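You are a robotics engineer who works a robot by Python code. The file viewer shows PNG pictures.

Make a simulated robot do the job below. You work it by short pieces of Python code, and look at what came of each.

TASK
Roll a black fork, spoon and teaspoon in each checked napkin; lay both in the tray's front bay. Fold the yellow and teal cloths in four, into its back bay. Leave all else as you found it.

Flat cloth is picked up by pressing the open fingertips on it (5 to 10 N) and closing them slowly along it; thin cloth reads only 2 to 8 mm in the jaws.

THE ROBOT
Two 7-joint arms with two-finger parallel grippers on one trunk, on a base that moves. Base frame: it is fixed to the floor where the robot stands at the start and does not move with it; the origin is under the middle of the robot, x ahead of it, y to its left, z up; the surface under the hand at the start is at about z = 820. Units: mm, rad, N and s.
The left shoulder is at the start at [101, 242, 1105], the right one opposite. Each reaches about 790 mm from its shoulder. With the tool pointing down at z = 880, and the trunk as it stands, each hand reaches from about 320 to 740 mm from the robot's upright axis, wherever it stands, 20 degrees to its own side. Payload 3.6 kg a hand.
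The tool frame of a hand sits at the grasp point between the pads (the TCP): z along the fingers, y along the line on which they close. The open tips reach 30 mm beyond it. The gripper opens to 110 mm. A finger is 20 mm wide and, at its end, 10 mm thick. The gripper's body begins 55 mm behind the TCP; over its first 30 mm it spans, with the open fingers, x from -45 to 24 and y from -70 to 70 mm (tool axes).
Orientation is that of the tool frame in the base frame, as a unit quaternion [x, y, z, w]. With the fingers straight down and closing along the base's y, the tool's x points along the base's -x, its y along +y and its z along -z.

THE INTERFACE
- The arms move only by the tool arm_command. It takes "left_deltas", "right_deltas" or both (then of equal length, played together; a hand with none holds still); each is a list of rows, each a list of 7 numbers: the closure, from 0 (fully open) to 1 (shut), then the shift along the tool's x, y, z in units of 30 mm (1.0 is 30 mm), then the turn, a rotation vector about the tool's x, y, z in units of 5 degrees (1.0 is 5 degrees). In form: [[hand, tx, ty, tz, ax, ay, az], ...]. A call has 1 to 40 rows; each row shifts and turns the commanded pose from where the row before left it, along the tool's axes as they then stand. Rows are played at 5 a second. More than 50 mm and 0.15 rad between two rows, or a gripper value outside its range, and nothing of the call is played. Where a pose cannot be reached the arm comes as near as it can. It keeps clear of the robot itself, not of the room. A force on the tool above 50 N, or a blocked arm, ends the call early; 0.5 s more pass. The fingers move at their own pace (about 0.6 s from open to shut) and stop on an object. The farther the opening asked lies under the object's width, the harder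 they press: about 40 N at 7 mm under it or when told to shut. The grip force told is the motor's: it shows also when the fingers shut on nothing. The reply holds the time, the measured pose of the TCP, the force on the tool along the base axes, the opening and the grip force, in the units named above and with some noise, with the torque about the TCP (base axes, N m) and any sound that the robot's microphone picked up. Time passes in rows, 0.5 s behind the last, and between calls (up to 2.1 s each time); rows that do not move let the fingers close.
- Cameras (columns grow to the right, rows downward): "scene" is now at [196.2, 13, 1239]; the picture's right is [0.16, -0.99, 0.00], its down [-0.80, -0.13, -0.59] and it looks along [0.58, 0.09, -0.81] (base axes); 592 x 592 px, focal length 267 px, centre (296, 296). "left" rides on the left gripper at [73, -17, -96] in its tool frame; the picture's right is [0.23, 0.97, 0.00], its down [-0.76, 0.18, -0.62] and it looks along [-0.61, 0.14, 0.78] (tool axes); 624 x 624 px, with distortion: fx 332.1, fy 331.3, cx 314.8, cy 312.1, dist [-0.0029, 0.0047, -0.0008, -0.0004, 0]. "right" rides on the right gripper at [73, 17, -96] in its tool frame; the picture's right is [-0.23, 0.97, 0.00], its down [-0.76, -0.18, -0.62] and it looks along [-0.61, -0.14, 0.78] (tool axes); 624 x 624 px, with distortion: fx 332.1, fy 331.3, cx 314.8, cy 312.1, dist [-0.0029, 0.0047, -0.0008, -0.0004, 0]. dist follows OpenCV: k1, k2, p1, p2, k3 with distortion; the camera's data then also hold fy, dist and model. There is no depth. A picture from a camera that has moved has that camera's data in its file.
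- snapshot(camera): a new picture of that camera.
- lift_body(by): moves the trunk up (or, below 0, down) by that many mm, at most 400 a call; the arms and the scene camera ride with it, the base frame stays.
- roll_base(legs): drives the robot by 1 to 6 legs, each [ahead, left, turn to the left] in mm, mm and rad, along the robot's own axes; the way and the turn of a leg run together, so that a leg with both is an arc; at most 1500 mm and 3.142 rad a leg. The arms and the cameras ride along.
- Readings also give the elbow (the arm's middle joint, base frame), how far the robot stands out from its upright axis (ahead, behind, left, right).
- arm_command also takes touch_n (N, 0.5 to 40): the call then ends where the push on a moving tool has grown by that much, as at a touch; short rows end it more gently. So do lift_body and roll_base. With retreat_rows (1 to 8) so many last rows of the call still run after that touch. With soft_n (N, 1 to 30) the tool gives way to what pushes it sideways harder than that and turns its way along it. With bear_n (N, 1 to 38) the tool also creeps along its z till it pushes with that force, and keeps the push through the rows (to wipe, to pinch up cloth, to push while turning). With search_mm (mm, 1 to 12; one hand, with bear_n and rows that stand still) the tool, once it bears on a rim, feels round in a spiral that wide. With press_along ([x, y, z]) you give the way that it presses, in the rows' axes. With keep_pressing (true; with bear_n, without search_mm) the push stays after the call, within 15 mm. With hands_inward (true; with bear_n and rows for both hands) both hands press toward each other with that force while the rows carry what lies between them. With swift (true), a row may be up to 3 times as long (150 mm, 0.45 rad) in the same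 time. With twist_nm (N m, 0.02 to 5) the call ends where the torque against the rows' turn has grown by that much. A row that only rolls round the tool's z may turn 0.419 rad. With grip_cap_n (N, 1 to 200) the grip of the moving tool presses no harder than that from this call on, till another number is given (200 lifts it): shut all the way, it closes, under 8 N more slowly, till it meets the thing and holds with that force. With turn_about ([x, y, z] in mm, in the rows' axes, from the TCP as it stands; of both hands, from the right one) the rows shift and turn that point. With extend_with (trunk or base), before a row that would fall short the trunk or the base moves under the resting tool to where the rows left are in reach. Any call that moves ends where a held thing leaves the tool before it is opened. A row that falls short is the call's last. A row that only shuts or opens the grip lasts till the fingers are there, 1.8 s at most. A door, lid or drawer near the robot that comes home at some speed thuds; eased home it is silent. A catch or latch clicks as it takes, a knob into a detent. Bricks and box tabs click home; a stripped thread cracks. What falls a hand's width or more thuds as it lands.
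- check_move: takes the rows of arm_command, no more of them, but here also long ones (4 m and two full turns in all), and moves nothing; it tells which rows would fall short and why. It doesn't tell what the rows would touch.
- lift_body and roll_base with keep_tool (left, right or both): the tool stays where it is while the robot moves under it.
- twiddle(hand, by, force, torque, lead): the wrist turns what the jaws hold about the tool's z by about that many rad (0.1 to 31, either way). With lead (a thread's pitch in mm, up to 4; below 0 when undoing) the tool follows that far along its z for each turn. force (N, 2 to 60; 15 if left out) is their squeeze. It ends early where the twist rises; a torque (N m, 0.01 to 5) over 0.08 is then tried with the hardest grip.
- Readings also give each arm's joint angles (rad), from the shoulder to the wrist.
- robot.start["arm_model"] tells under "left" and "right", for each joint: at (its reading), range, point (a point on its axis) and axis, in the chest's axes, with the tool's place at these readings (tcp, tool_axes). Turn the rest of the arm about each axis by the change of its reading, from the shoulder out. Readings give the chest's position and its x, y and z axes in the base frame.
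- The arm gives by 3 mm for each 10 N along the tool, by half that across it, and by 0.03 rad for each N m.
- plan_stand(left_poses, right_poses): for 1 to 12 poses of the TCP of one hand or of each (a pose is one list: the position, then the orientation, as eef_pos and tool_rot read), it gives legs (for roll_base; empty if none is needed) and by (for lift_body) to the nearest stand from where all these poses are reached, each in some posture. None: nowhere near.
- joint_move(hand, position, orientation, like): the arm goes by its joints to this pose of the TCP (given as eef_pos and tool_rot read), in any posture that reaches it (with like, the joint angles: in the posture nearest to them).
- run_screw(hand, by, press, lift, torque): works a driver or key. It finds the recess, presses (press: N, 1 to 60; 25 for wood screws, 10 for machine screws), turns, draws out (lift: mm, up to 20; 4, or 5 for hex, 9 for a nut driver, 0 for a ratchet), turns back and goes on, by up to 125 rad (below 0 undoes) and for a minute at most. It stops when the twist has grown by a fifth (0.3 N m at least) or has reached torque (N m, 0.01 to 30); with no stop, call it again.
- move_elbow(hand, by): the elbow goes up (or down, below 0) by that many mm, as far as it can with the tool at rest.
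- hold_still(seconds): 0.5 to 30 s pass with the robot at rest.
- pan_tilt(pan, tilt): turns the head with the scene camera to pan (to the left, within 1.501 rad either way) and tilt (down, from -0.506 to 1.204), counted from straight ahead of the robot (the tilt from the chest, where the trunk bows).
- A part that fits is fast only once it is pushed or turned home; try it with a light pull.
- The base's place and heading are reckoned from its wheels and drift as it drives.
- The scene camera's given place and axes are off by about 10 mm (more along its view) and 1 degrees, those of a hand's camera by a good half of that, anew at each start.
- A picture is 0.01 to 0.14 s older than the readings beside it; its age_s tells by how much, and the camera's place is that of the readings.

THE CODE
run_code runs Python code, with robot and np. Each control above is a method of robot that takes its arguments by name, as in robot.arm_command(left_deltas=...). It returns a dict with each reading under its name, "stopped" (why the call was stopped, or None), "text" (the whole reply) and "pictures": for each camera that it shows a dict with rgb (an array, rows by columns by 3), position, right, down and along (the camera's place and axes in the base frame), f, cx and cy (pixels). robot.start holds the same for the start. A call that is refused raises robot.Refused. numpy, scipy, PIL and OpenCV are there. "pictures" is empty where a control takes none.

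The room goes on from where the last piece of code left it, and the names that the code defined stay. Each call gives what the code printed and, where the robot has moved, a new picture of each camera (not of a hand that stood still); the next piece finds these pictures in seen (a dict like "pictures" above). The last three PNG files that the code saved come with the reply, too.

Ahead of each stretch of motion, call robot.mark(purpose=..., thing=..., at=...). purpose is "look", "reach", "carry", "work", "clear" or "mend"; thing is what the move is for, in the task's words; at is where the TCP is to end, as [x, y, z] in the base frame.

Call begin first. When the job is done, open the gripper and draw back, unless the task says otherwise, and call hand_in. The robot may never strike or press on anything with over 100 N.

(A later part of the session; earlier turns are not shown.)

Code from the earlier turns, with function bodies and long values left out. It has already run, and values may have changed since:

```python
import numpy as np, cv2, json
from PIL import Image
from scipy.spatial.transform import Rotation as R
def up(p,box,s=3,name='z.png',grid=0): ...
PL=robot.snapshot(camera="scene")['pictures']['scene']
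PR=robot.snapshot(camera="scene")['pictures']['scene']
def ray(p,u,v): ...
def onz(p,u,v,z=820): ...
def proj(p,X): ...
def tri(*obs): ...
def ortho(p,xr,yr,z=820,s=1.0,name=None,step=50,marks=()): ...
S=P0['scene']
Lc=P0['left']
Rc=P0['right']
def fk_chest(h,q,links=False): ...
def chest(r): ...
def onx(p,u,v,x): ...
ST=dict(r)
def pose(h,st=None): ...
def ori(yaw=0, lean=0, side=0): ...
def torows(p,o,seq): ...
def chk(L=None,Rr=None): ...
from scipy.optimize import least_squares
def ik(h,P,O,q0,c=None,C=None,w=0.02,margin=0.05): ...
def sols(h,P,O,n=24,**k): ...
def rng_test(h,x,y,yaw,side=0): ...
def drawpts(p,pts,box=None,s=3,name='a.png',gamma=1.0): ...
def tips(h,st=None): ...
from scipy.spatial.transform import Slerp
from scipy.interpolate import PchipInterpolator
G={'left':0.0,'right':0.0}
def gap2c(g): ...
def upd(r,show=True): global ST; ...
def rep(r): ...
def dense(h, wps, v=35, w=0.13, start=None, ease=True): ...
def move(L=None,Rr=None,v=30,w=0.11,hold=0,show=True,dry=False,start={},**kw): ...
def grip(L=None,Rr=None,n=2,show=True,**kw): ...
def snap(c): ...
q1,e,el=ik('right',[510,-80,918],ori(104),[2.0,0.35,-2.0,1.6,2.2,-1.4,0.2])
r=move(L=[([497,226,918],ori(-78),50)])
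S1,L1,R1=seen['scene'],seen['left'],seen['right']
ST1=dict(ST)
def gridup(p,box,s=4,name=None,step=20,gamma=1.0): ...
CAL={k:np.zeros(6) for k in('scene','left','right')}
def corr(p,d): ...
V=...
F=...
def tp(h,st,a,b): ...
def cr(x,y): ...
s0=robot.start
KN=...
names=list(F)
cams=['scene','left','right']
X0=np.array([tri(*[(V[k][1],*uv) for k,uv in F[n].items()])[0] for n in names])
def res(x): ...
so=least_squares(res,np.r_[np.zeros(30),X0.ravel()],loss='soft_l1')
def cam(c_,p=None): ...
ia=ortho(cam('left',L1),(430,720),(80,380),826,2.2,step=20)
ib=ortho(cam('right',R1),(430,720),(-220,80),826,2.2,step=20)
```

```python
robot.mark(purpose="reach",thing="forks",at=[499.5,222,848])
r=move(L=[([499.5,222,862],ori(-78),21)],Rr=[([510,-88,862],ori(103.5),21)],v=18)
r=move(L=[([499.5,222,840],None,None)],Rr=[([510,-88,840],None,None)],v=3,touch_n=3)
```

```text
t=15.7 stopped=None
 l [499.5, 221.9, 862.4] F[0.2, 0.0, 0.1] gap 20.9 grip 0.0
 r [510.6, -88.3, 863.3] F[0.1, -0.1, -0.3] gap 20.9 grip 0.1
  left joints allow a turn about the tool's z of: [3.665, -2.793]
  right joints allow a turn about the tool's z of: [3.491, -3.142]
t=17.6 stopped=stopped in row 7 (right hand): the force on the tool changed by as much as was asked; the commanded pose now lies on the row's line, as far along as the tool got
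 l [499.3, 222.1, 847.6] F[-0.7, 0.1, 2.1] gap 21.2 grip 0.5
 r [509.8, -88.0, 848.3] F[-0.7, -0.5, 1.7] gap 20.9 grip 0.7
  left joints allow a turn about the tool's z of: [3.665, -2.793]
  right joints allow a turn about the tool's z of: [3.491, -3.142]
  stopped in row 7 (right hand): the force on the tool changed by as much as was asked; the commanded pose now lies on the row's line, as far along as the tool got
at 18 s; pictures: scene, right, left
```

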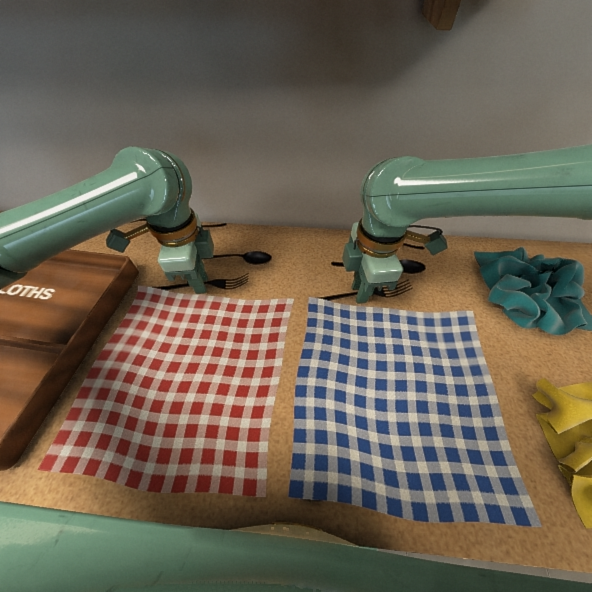

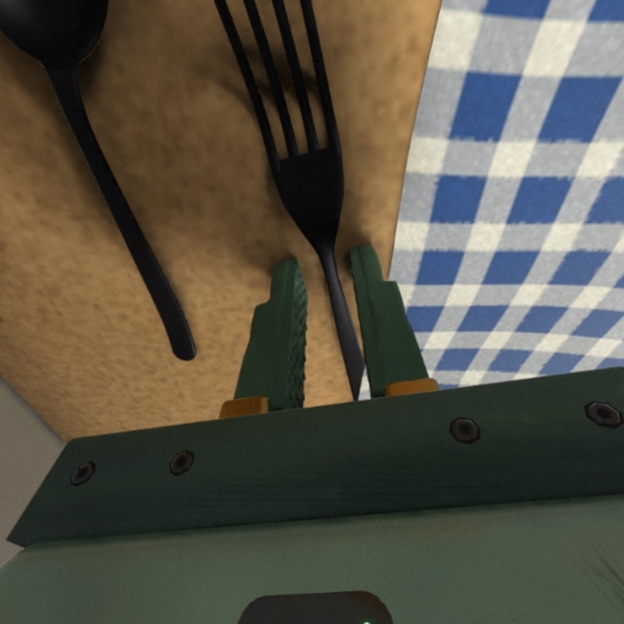

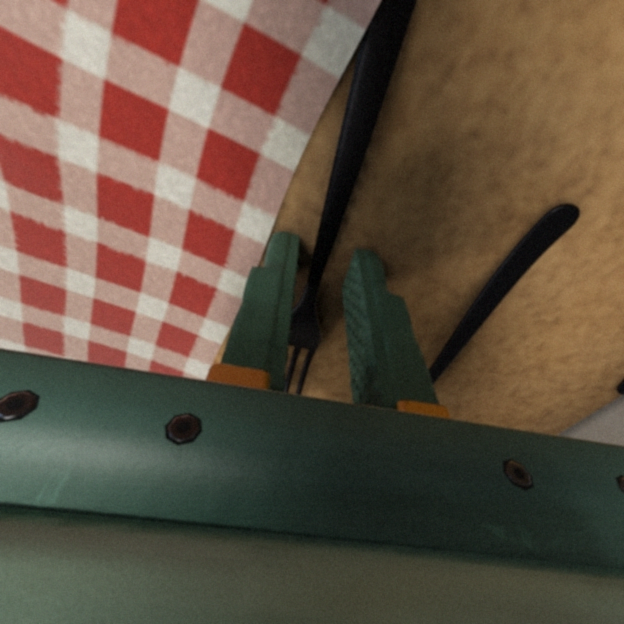

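```python
ZT=848.5
r=move(L=[([499.3,222,850],None,0)],Rr=[([509.8,-88,850.3],None,0)],hold=5,grip_cap_n=20)
if min(ST['left_finger_gap'],ST['right_finger_gap'])>1:
    robot.mark(purpose="carry",thing="forks onto the napkins",at=[376,181,853])
    r=move(L=[([513,219,855],ori(-81),None),([500,210,890],ori(-86),None),([400,184,890],ori(-90),None),([376,181,868],ori(-90),None),([376,181,854],ori(-90),None)],
           Rr=[([523,-93,855],ori(100),None),([510,-105,890],ori(95),None),([405,-148,890],ori(90),None),([381,-152,868],ori(90),None),([381,-152,854],ori(90),None)],v=18,hold=1)
```

```text
t=18.9 stopped=None
 l [499.6, 221.9, 850.1] F[0.2, 0.1, 0.0] gap 6.1 grip 32.2
 r [510.2, -88.2, 850.3] F[0.2, -0.3, -0.3] gap 6.1 grip 33.0
  left joints allow a turn about the tool's z of: [3.665, -2.793]
  right joints allow a turn about the tool's z of: [3.491, -3.142]
t=21.7 stopped=None
 l [375.2, 181.1, 853.9] F[0.1, 0.0, -0.5] gap 6.1 grip 32.5
 r [380.1, -151.4, 853.4] F[0.0, 0.0, -0.6] gap 6.1 grip 32.0
  left joints allow a turn about the tool's z of: [4.014, -2.443]
  right joints allow a turn about the tool's z of: [2.793, -3.665]
at 22 s; pictures: scene, right, left
```

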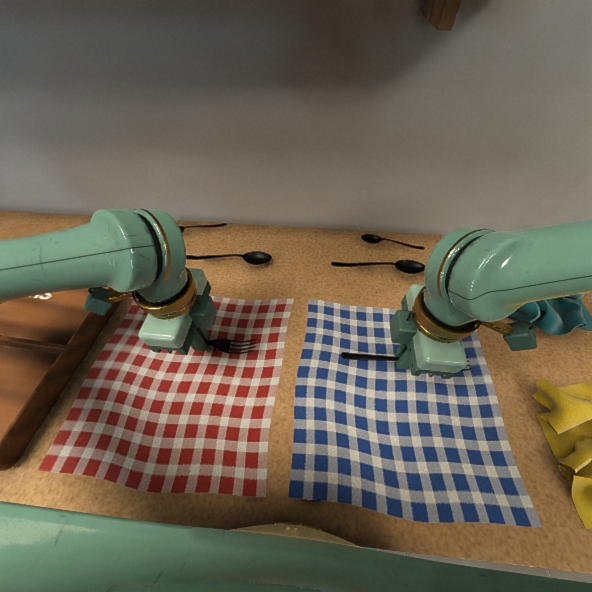

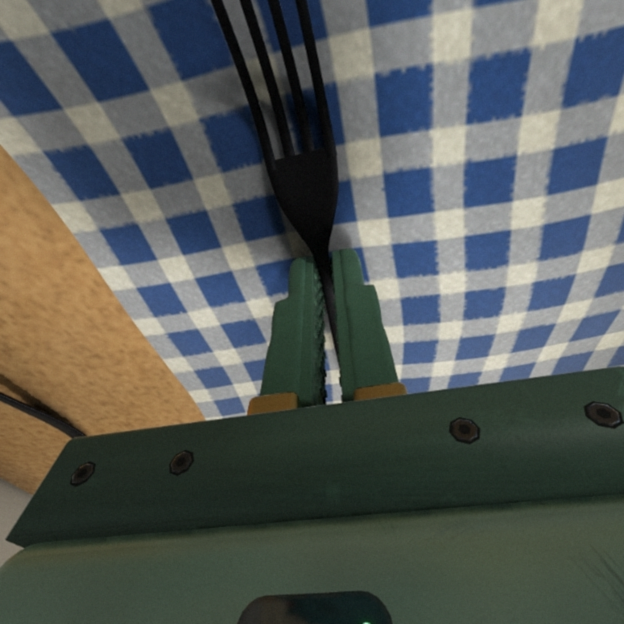

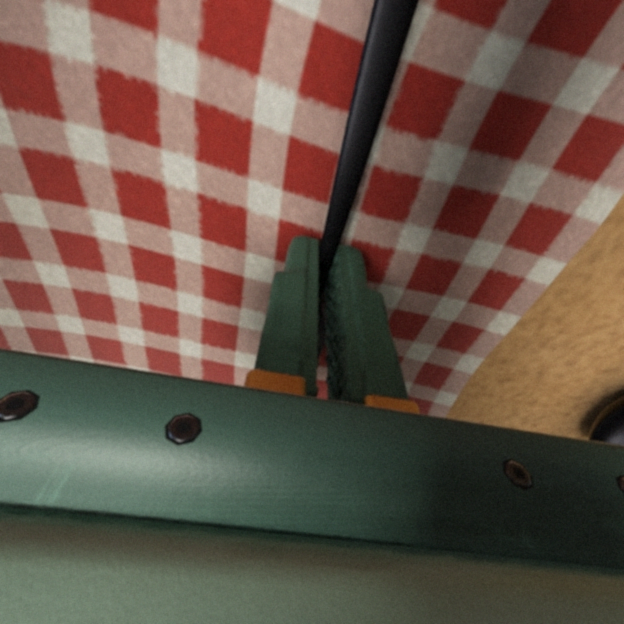

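```python
def rep(r):
    s=f"t={r.get('t')} stopped={r.get('stopped')}"
    for h in('left','right'):
        if h+'_eef_pos' in r: s+=f"\n {h[0]} {r[h+'_eef_pos']} F{r[h+'_contact_force']} gap {r[h+'_finger_gap']} grip {r[h+'_grip_force']}"
    known=('t:','left_','right_','trunk travel','robot x','stands out','chest ','head pan','left joints allow','right joints allow','stopped in')
    ex=[l for l in r['text'].split('\n') if l.strip() and not l.startswith(known)]
    print(s,*ex,sep='\n  ')
robot.mark(purpose="clear",thing="forks",at=[376,181,854])
grip(22,22,n=1,show=False)
robot.mark(purpose="reach",thing="spoons",at=[574.5,178,870])
r=move(L=[([378,181,882],None,24),([540,178,888],ori(-89),26),([574.5,178,870],ori(-89),26)],
       Rr=[([383,-152,882],None,24),([550,-140,886],ori(90),26),([584.5,-139,870],ori(90),26)],v=28)
def tipview(h,z,name=None,rx=60,ry=110,s=3,p=None):
    P,O=pose(h);T=P+O.apply([0,0,30])
    return ortho(cam(h,p),(T[0]-rx,T[0]+rx),(T[1]-ry,T[1]+ry),z,s,name,step=20,marks=tips(h))
Image.fromarray(np.hstack([tipview('left',828,rx=130,s=2.5),tipview('right',828,rx=130,s=2.5)])).save('a.png')
```

```text
t=24.6 stopped=None
 l [574.2, 177.0, 870.4] F[0.0, -0.2, -0.3] gap 25.2 grip 0.0
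 r [584.5, -139.7, 869.5] F[0.2, -0.2, 0.1] gap 25.2 grip 0.0
at 25 s; pictures: scene, right, left, a.png
```

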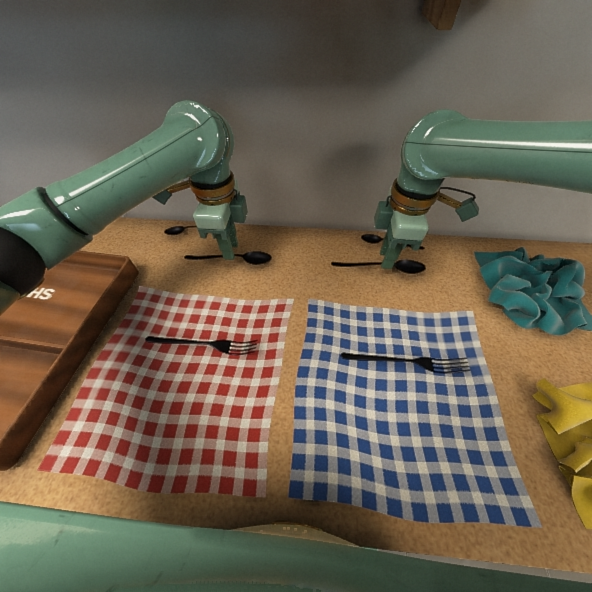

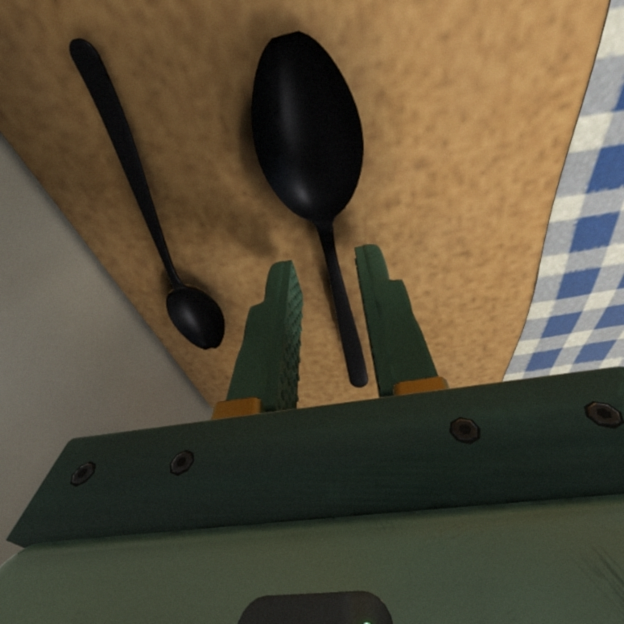

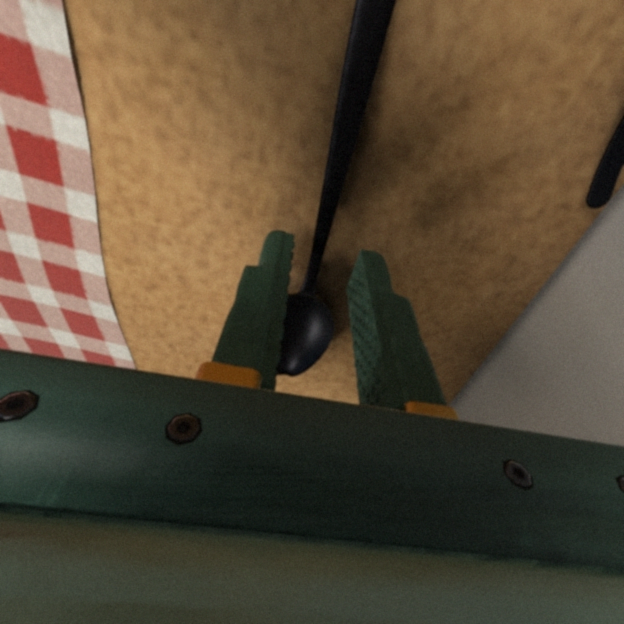

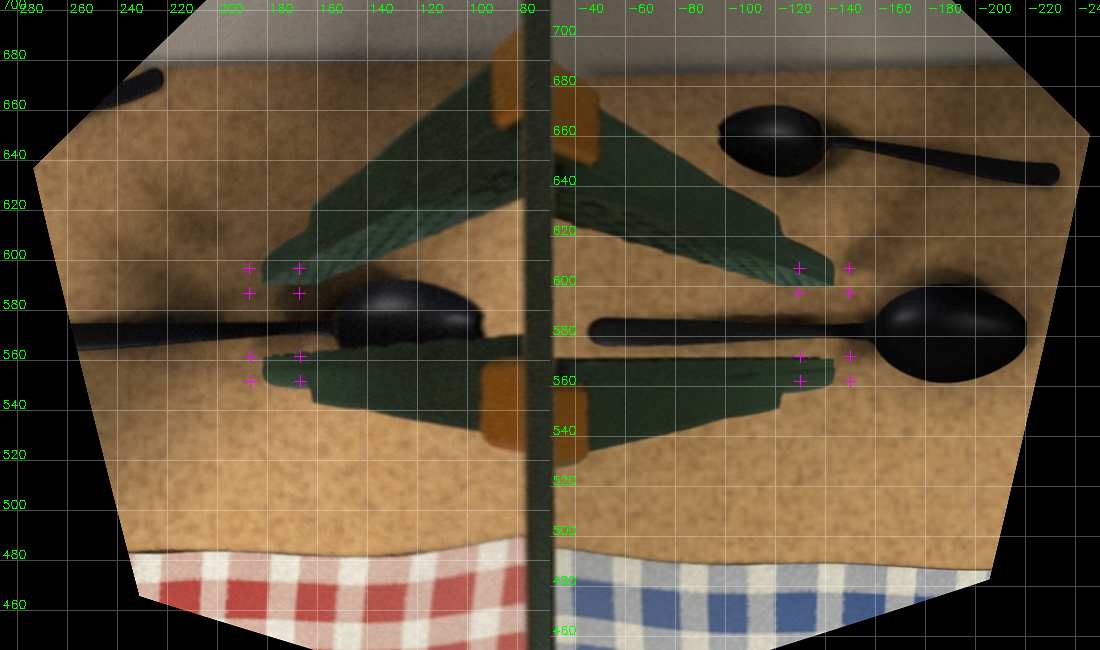

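```python
L2,R2=seen['left'],seen['right']
robot.mark(purpose="reach",thing="spoons",at=[573,178,851.5])
r=move(L=[([573,178,851.5],ori(-88),24)],Rr=[([582.5,-139,851.5],ori(90.5),24)],v=10,show=False)
r=grip(0,0,n=3)
if min(ST['left_finger_gap'],ST['right_finger_gap'])>2:
    robot.mark(purpose="carry",thing="spoons onto the napkins",at=[357,189,855])
    r=move(L=[([565,178,885],None,None),([375,188,890],ori(-90),None),([357,189,868],ori(-90),None)],
           Rr=[([575,-139,885],None,None),([380,-143,890],ori(90),None),([362,-143,868],ori(90),None)],v=26,show=False)
    r=move(L=[([357,189,855.5],None,None)],Rr=[([362,-143,855.5],None,None)],v=5,touch_n=3)
print(tri((cam('right',R2),175,287),(cam('right',Rc),336,358),(cam('scene',S),398,245)))
print(tri((cam('right',R2),78,39),(cam('right',Rc),255,359),(cam('scene',S),440,255.5)))
print(tri((cam('right',R2),212,348),(cam('right',Rc),376,354),(cam('right',R1),47,182)))
print(tri((cam('left',L2),594,207),(cam('left',Lc),237,304),(cam('left',L1),550,318)))
```

```text
t=27.1 stopped=None
 l [573.5, 178.4, 851.7] F[0.0, 0.2, -0.1] gap 5.5 grip 21.4
 r [582.2, -139.1, 851.6] F[0.1, -0.2, -0.2] gap 5.5 grip 20.8
t=31.6 stopped=stopped in row 3 (left hand): the force on the tool changed by as much as was asked; the commanded pose now lies on the row's line, as far along as the tool got
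 l [357.5, 188.8, 857.4] F[0.2, 0.1, -0.4] gap 5.8 grip 20.8
 r [362.0, -143.6, 857.3] F[0.1, -0.1, -0.7] gap 5.5 grip 20.2
(array([ 660.8, -139.5,  827.2]), [0.4, 1.5, 1.2])
(array([ 651.8, -232.8,  817.6]), [2.2, 1.1, 1.6])
(array([662.3, -94.7, 826.7]), [1.5, 2.4, 1.3])
(array([682. , 221.6, 820.3]), [1.1, 1.2, 0.2])
at 32 s; pictures: scene, right, left
```

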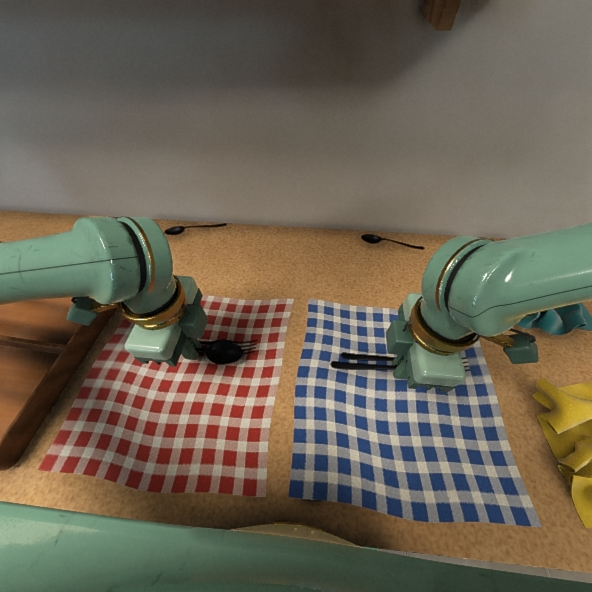

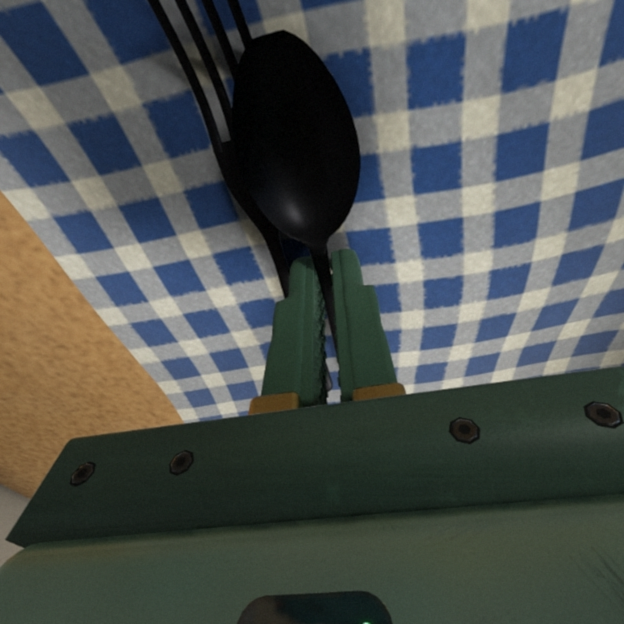

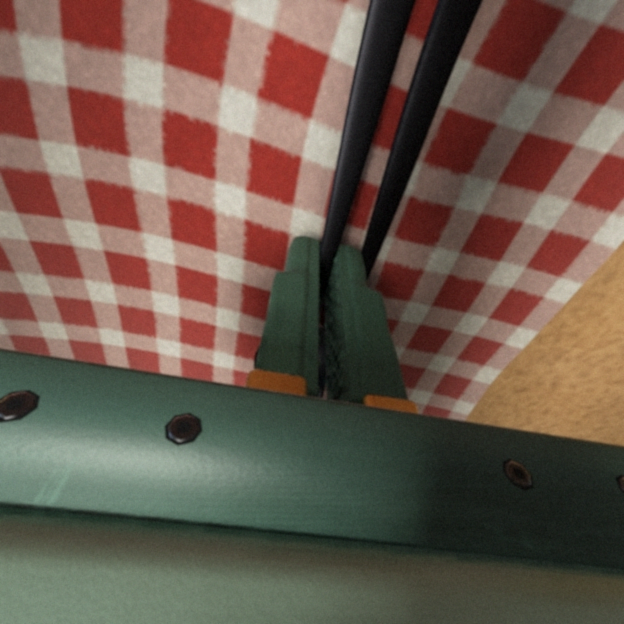

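```python
def boxpts(h,st,xs,ys,zs):
    P,O=pose(h,st);return [P+O.apply([a,b,c_]) for a in xs for b in ys for c_ in zs]
Sc=cam('scene',S)
i1=drawpts(Sc,boxpts('right',s0,[24,-24],[-60,60],[-55,-75,-110]),(360,120,560,290),4,None)
i2=drawpts(Sc,boxpts('left',s0,[24,-24],[-60,60],[-55,-75,-110]),(0,35,200,205),4,None)
Image.fromarray(np.hstack([i1,i2])).save('a.png')
for nm,p in(('L1',cam('left',L1)),):print([onz(p,u,v,818.5).round(1) for u,v in[(578,298),(485,378)]])
print([onz(cam('left',L2),u,v,818.5).round(1) for u,v in[(623,189),(455,408)]])
print([onz(cam('right',R2),u,v,818.5).round(1) for u,v in[(0,131),(212,405)]])
print([onz(cam('left',Lc),u,v,818.5).round(1) for u,v in[(160,296),(450,346)]])
ortho(cam('left',Lc),(600,720),(180,380),826,5,'b.png',step=10)
```

```text
[array([686.6, 241.8, 818.5]), array([689.1, 149.7, 818.5])]
[array([688.3, 229.7, 818.5]), array([695.6,  78.3, 818.5])]
[array([ 697.4, -216.7,  818.5]), array([690.1, -34. , 818.5])]
[array([693.8, 133.3, 818.5]), array([688.8, 500.4, 818.5])]
at 32 s; pictures: a.png, b.png
```

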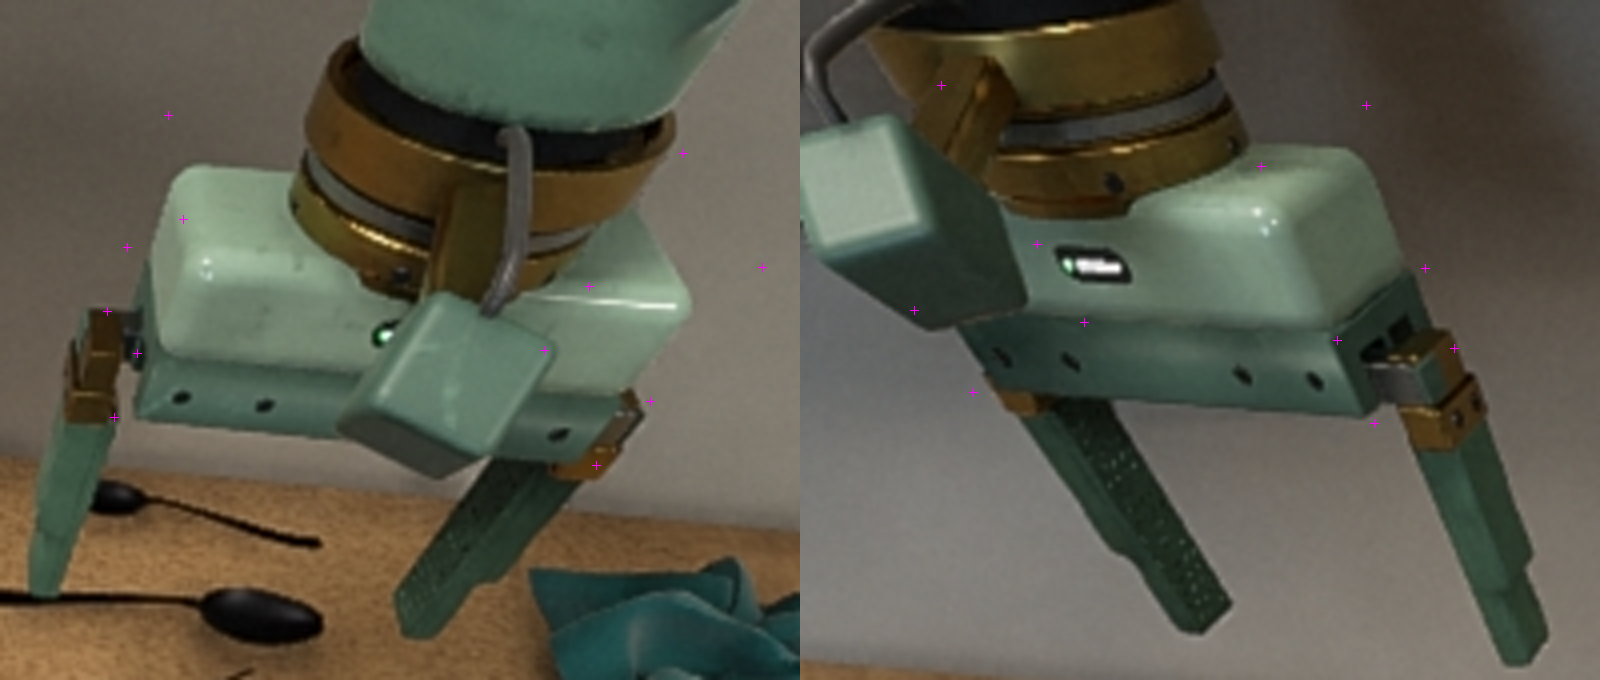

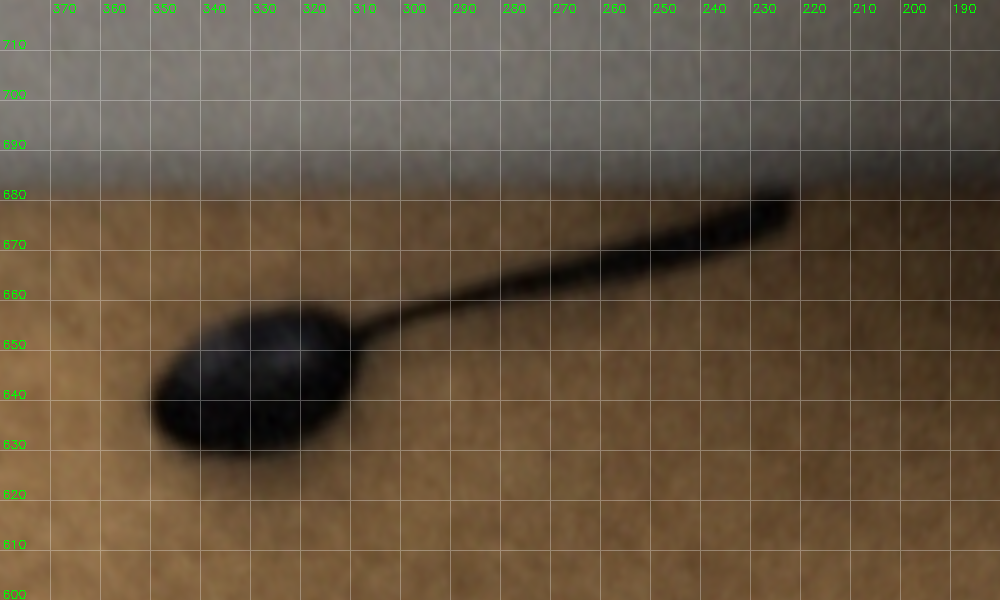

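```python
def at(T,O,g=None,d=30): return (np.array(T,float)-O.apply([0,0,d]),O,g)
def tip(h): P,O=pose(h);return P+O.apply([0,0,30])
robot.mark(purpose="clear",thing="spoons",at=[355,189,885])
r=move(L=[([355,189,857.5],None,13)],Rr=[([360,-143,857.5],None,13)],hold=1,show=False)
OL,OR=ori(-81,21),ori(86,19)
robot.mark(purpose="reach",thing="teaspoons",at=at([654,295,842],OL)[0].tolist())
r=move(L=[([356,189,886],None,14),at([590,275,868],ori(-83,17),16),at([653,295,842],OL,16)],
       Rr=[([361,-143,886],None,14),at([595,-152,868],ori(87,16),16),at([656,-153,842],OR,16)],v=26,hold=1)
Image.fromarray(np.hstack([tipview('left',827,rx=60,ry=70,s=4.2),tipview('right',827,rx=60,ry=70,s=4.2)])).save('a.png')
```

```text
t=36.3 stopped=None
 l [641.7, 294.5, 871.6] F[-0.1, 0.2, -0.1] gap 15.7 grip 0.1
 r [646.3, -153.7, 868.8] F[1.2, -0.1, 0.0] gap 15.7 grip 0.1
at 36 s; pictures: scene, right, left, a.png
```

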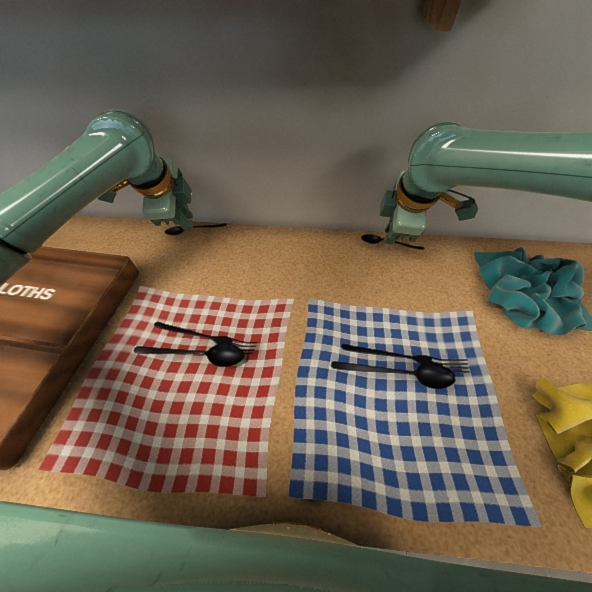

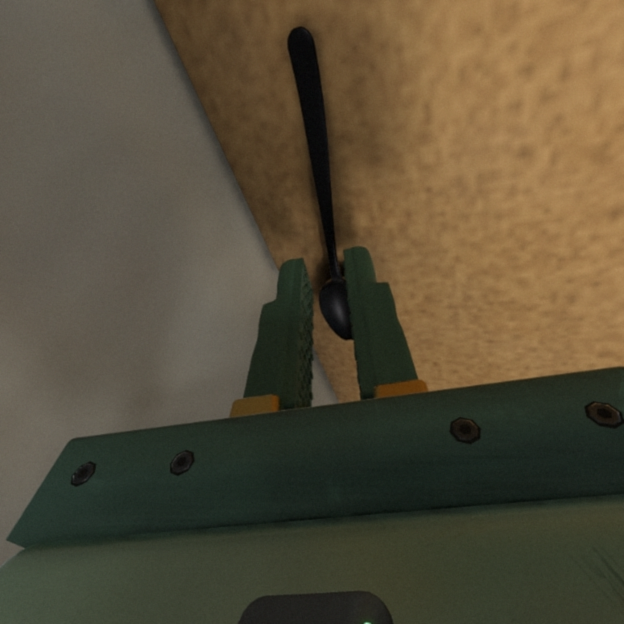

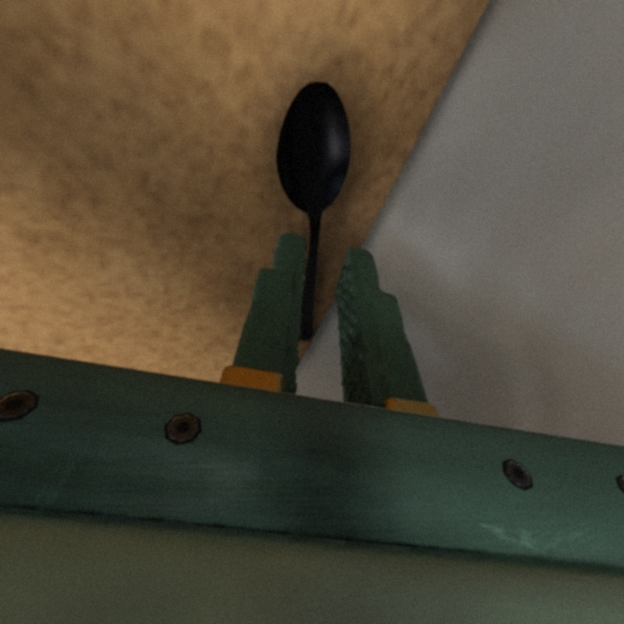

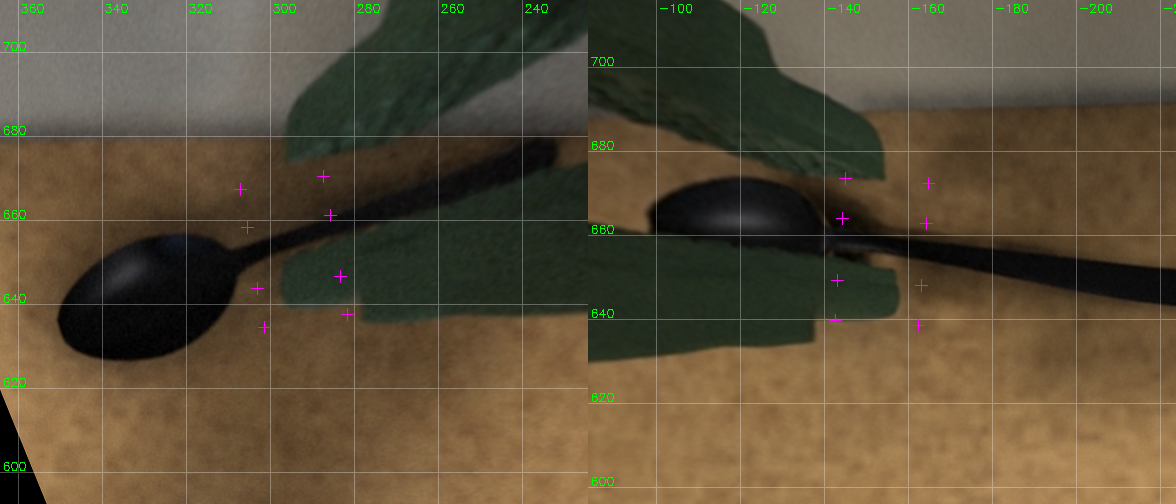

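```python
robot.mark(purpose="reach",thing="teaspoons",at=at([656,294,823],OL)[0].tolist())
r=move(L=[at([656,294,829],OL,14),at([656,294,821],OL,14)],Rr=[at([658,-153,828.5],OR,14),at([658,-153,820.5],OR,14)],v=4,touch_n=4)
print(tip('left'),tip('right'))
Image.fromarray(np.hstack([drawpts(snap(h),[],(240,180,400,340),3.5,None,0.6) for h in('left','right')])).save('a.png')
```

```text
t=38.3 stopped=stopped in row 6 (right hand): the force on the tool changed by as much as was asked; the commanded pose now lies on the row's line, as far along as the tool got
 l [645.9, 293.5, 852.0] F[0.1, -0.1, 1.8] gap 15.7 grip 0.0
 r [648.3, -152.8, 852.8] F[0.0, -0.8, 2.0] gap 15.7 grip 0.3
[656.6168032  293.49783848 823.97946959] [ 657.93636073 -152.82425329  824.38979121]
at 38 s; pictures: scene, right, left, a.png
```

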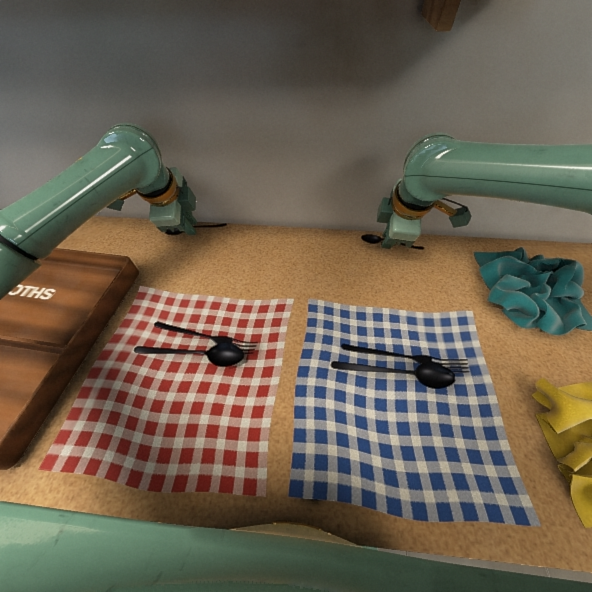

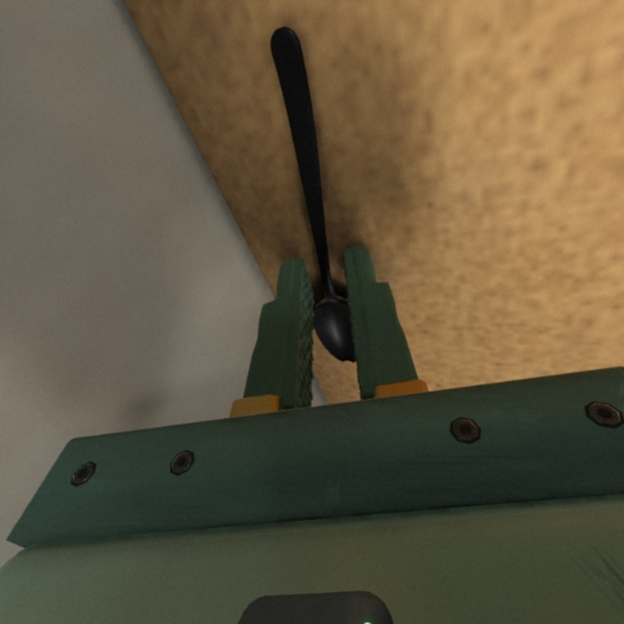

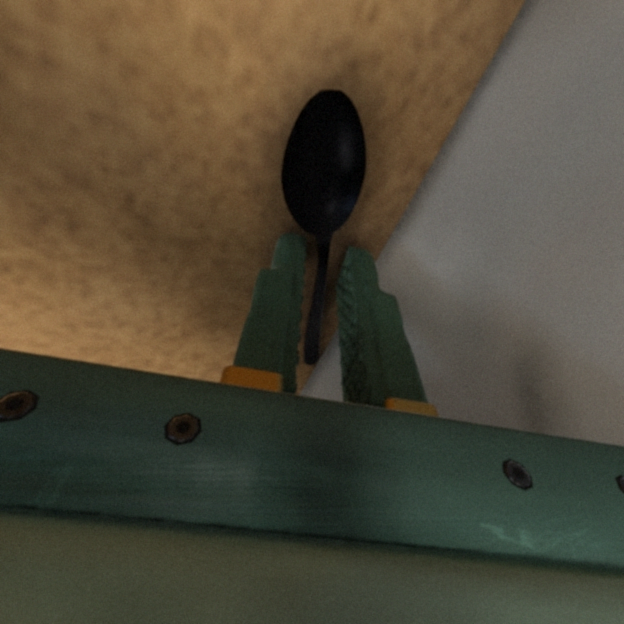

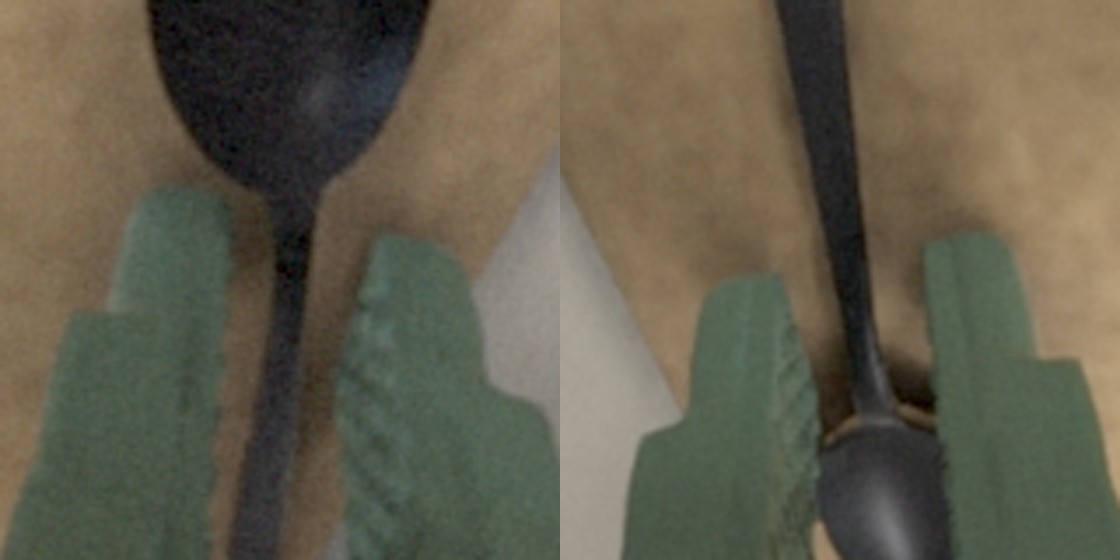

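```python
Sx=cam('scene');ortho(Sx,(280,500),(-310,370),826,1.8,'a.png',step=20)
r=move(L=[at(tip('left')-[0,0,1.8],OL,0)],Rr=[at(tip('right')-[0,0,1.8],OR,0)],hold=3)
if min(ST['left_finger_gap'],ST['right_finger_gap'])>1.5:
    robot.mark(purpose="carry",thing="teaspoons onto the napkins",at=[440,260,895])
    r=move(L=[at([645,293,845],OL),at([560,275,866],ori(-84,16))],Rr=[at([648,-152,845],OR),at([560,-135,866],ori(87,15))],v=20)
```

```text
t=39.2 stopped=None
 l [645.1, 294.5, 850.6] F[-0.4, -0.1, 2.3] gap 4.1 grip 23.9
 r [648.3, -152.2, 851.0] F[0.7, -0.6, 1.4] gap 4.6 grip 35.2
t=41.0 stopped=None
 l [551.8, 274.3, 893.6] F[-0.1, 0.0, -0.5] gap 4.1 grip 23.6
 r [552.0, -136.0, 894.4] F[1.1, -0.2, -0.2] gap 4.9 grip 20.9
at 41 s; pictures: scene, right, left, a.png
```

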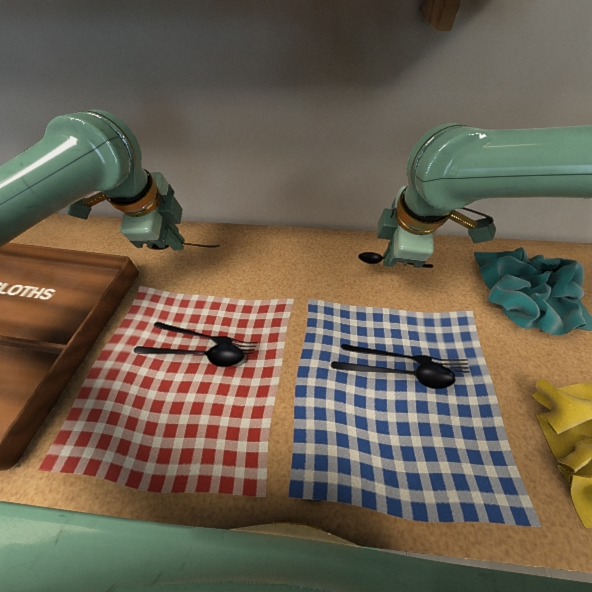

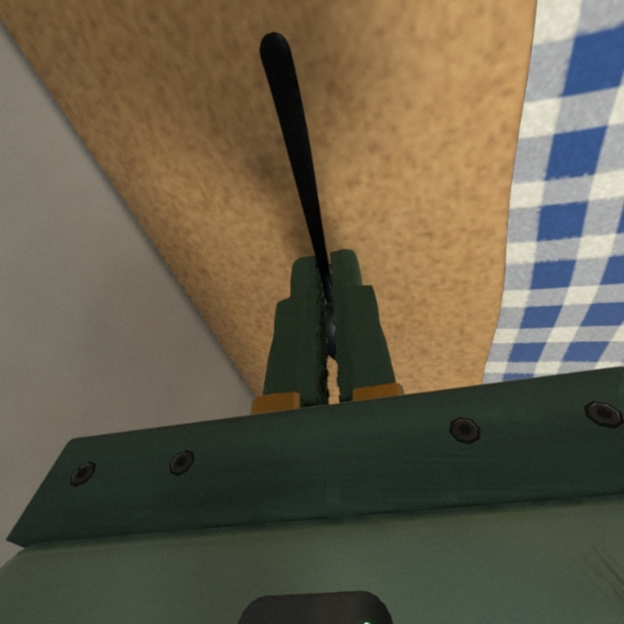

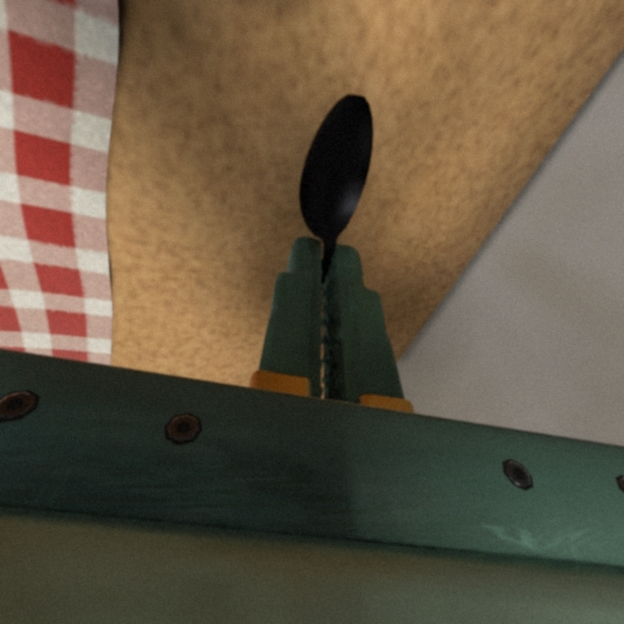

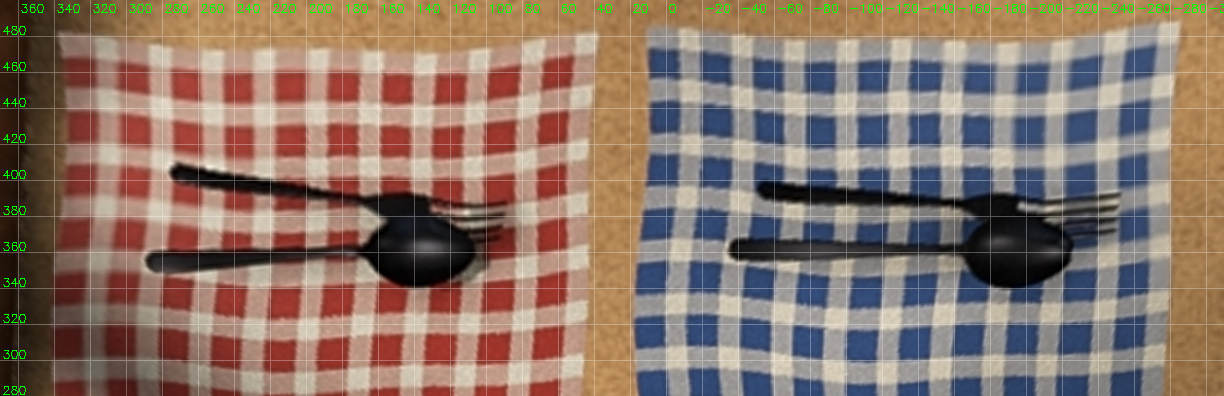

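```python
robot.mark(purpose="carry",thing="teaspoons onto the napkins",at=[378,254,858])
r=move(L=[at([410,256,862],ori(-91,3)),at([378,254,840],ori(-92,0))],Rr=[at([410,-85,862],ori(89,3)),at([377,-80,840],ori(88.5,0))],v=24,show=False)
r=move(L=[at([378,254,827.5],ori(-92,0))],Rr=[at([377,-80,828.5],ori(88.5,0))],v=5,touch_n=3)
robot.mark(purpose="clear",thing="teaspoons",at=[378,254,900])
grip(12,12,n=1,show=False)
r=move(L=[at([378,254,845],ori(-92,0),12),at([400,254,875],ori(-90,0),30)],Rr=[at([377,-80,845],ori(88.5,0),12),at([400,-100,875],ori(90,0),30)],v=18)
```

```text
t=44.2 stopped=None
 l [379.0, 254.4, 857.2] F[0.1, 0.2, -0.5] gap 2.0 grip 14.5
 r [378.1, -80.1, 858.3] F[0.1, -0.3, -0.3] gap 4.9 grip 20.8
t=46.8 stopped=None
 l [399.4, 253.9, 905.0] F[0.1, 0.2, -0.3] gap 29.9 grip 0.0
 r [399.5, -99.8, 904.5] F[0.1, -0.2, -0.3] gap 29.9 grip 0.0
at 47 s; pictures: scene, right, left
```

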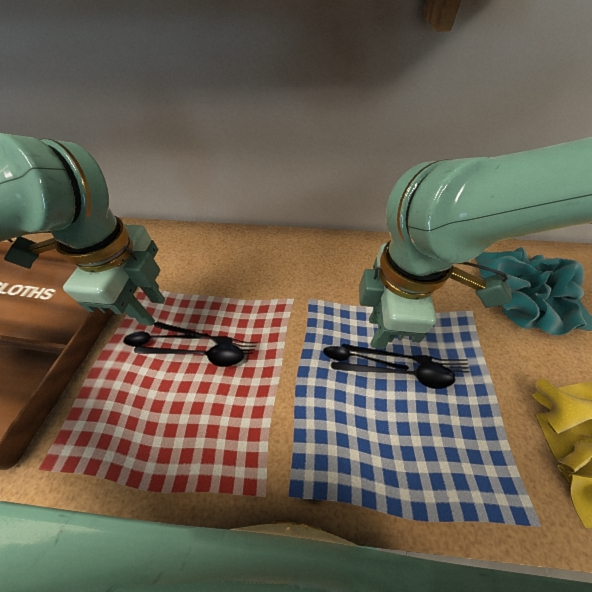

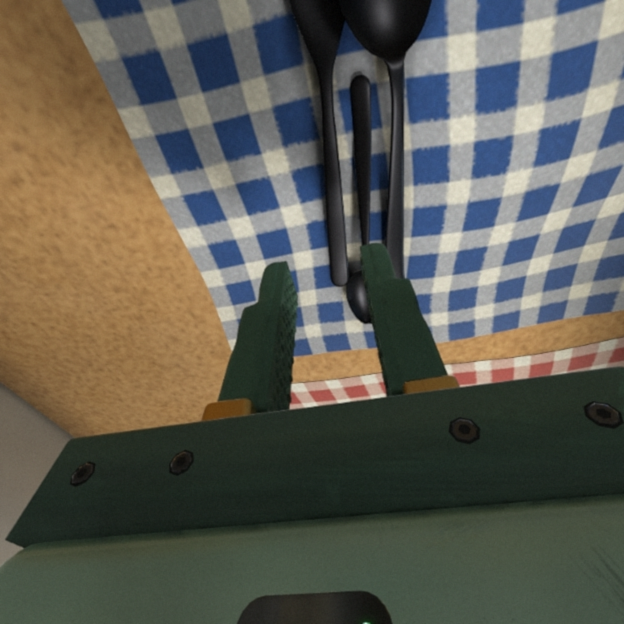

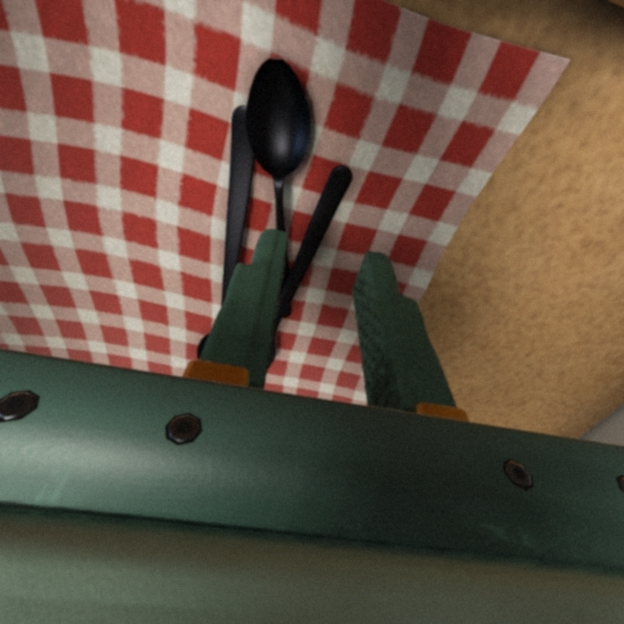

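```python
def drive(x,y,th=0.0,**kw):
    bx,by,bt=ST['robot x, y, heading'];d=np.array([x-bx,y-by]);c_,s_=np.cos(bt),np.sin(bt)
    r=upd(robot.roll_base(legs=[[float(c_*d[0]+s_*d[1]),float(-s_*d[0]+c_*d[1]),float(th-bt)]],**kw));print(r['robot x, y, heading']);return r
robot.mark(purpose="reach",thing="blue napkin",at=[300,-240,905])
drive(-100,-136)
upd(robot.pan_tilt(pan=0.0,tilt=0.8),False)
Sx=cam('scene');ortho(Sx,(150,560),(-380,120),821,2.2,'a.png',step=20)
print(ST['chest position'],ST['stands out'])
```

```text
t=48.7 stopped=None
 l [302.2, 119.0, 905.7] F[-0.2, -0.3, 0.4] gap 29.9 grip 0.0
 r [304.5, -235.3, 904.2] F[0.0, -0.2, -0.2] gap 29.9 grip 0.1
[-92.4, -132.4, 0.002]
[-14.5, -135.9, 1110.6] [460.0, 330.0, 570.0, 440.0]
at 50 s; pictures: scene, right, left, a.png
```

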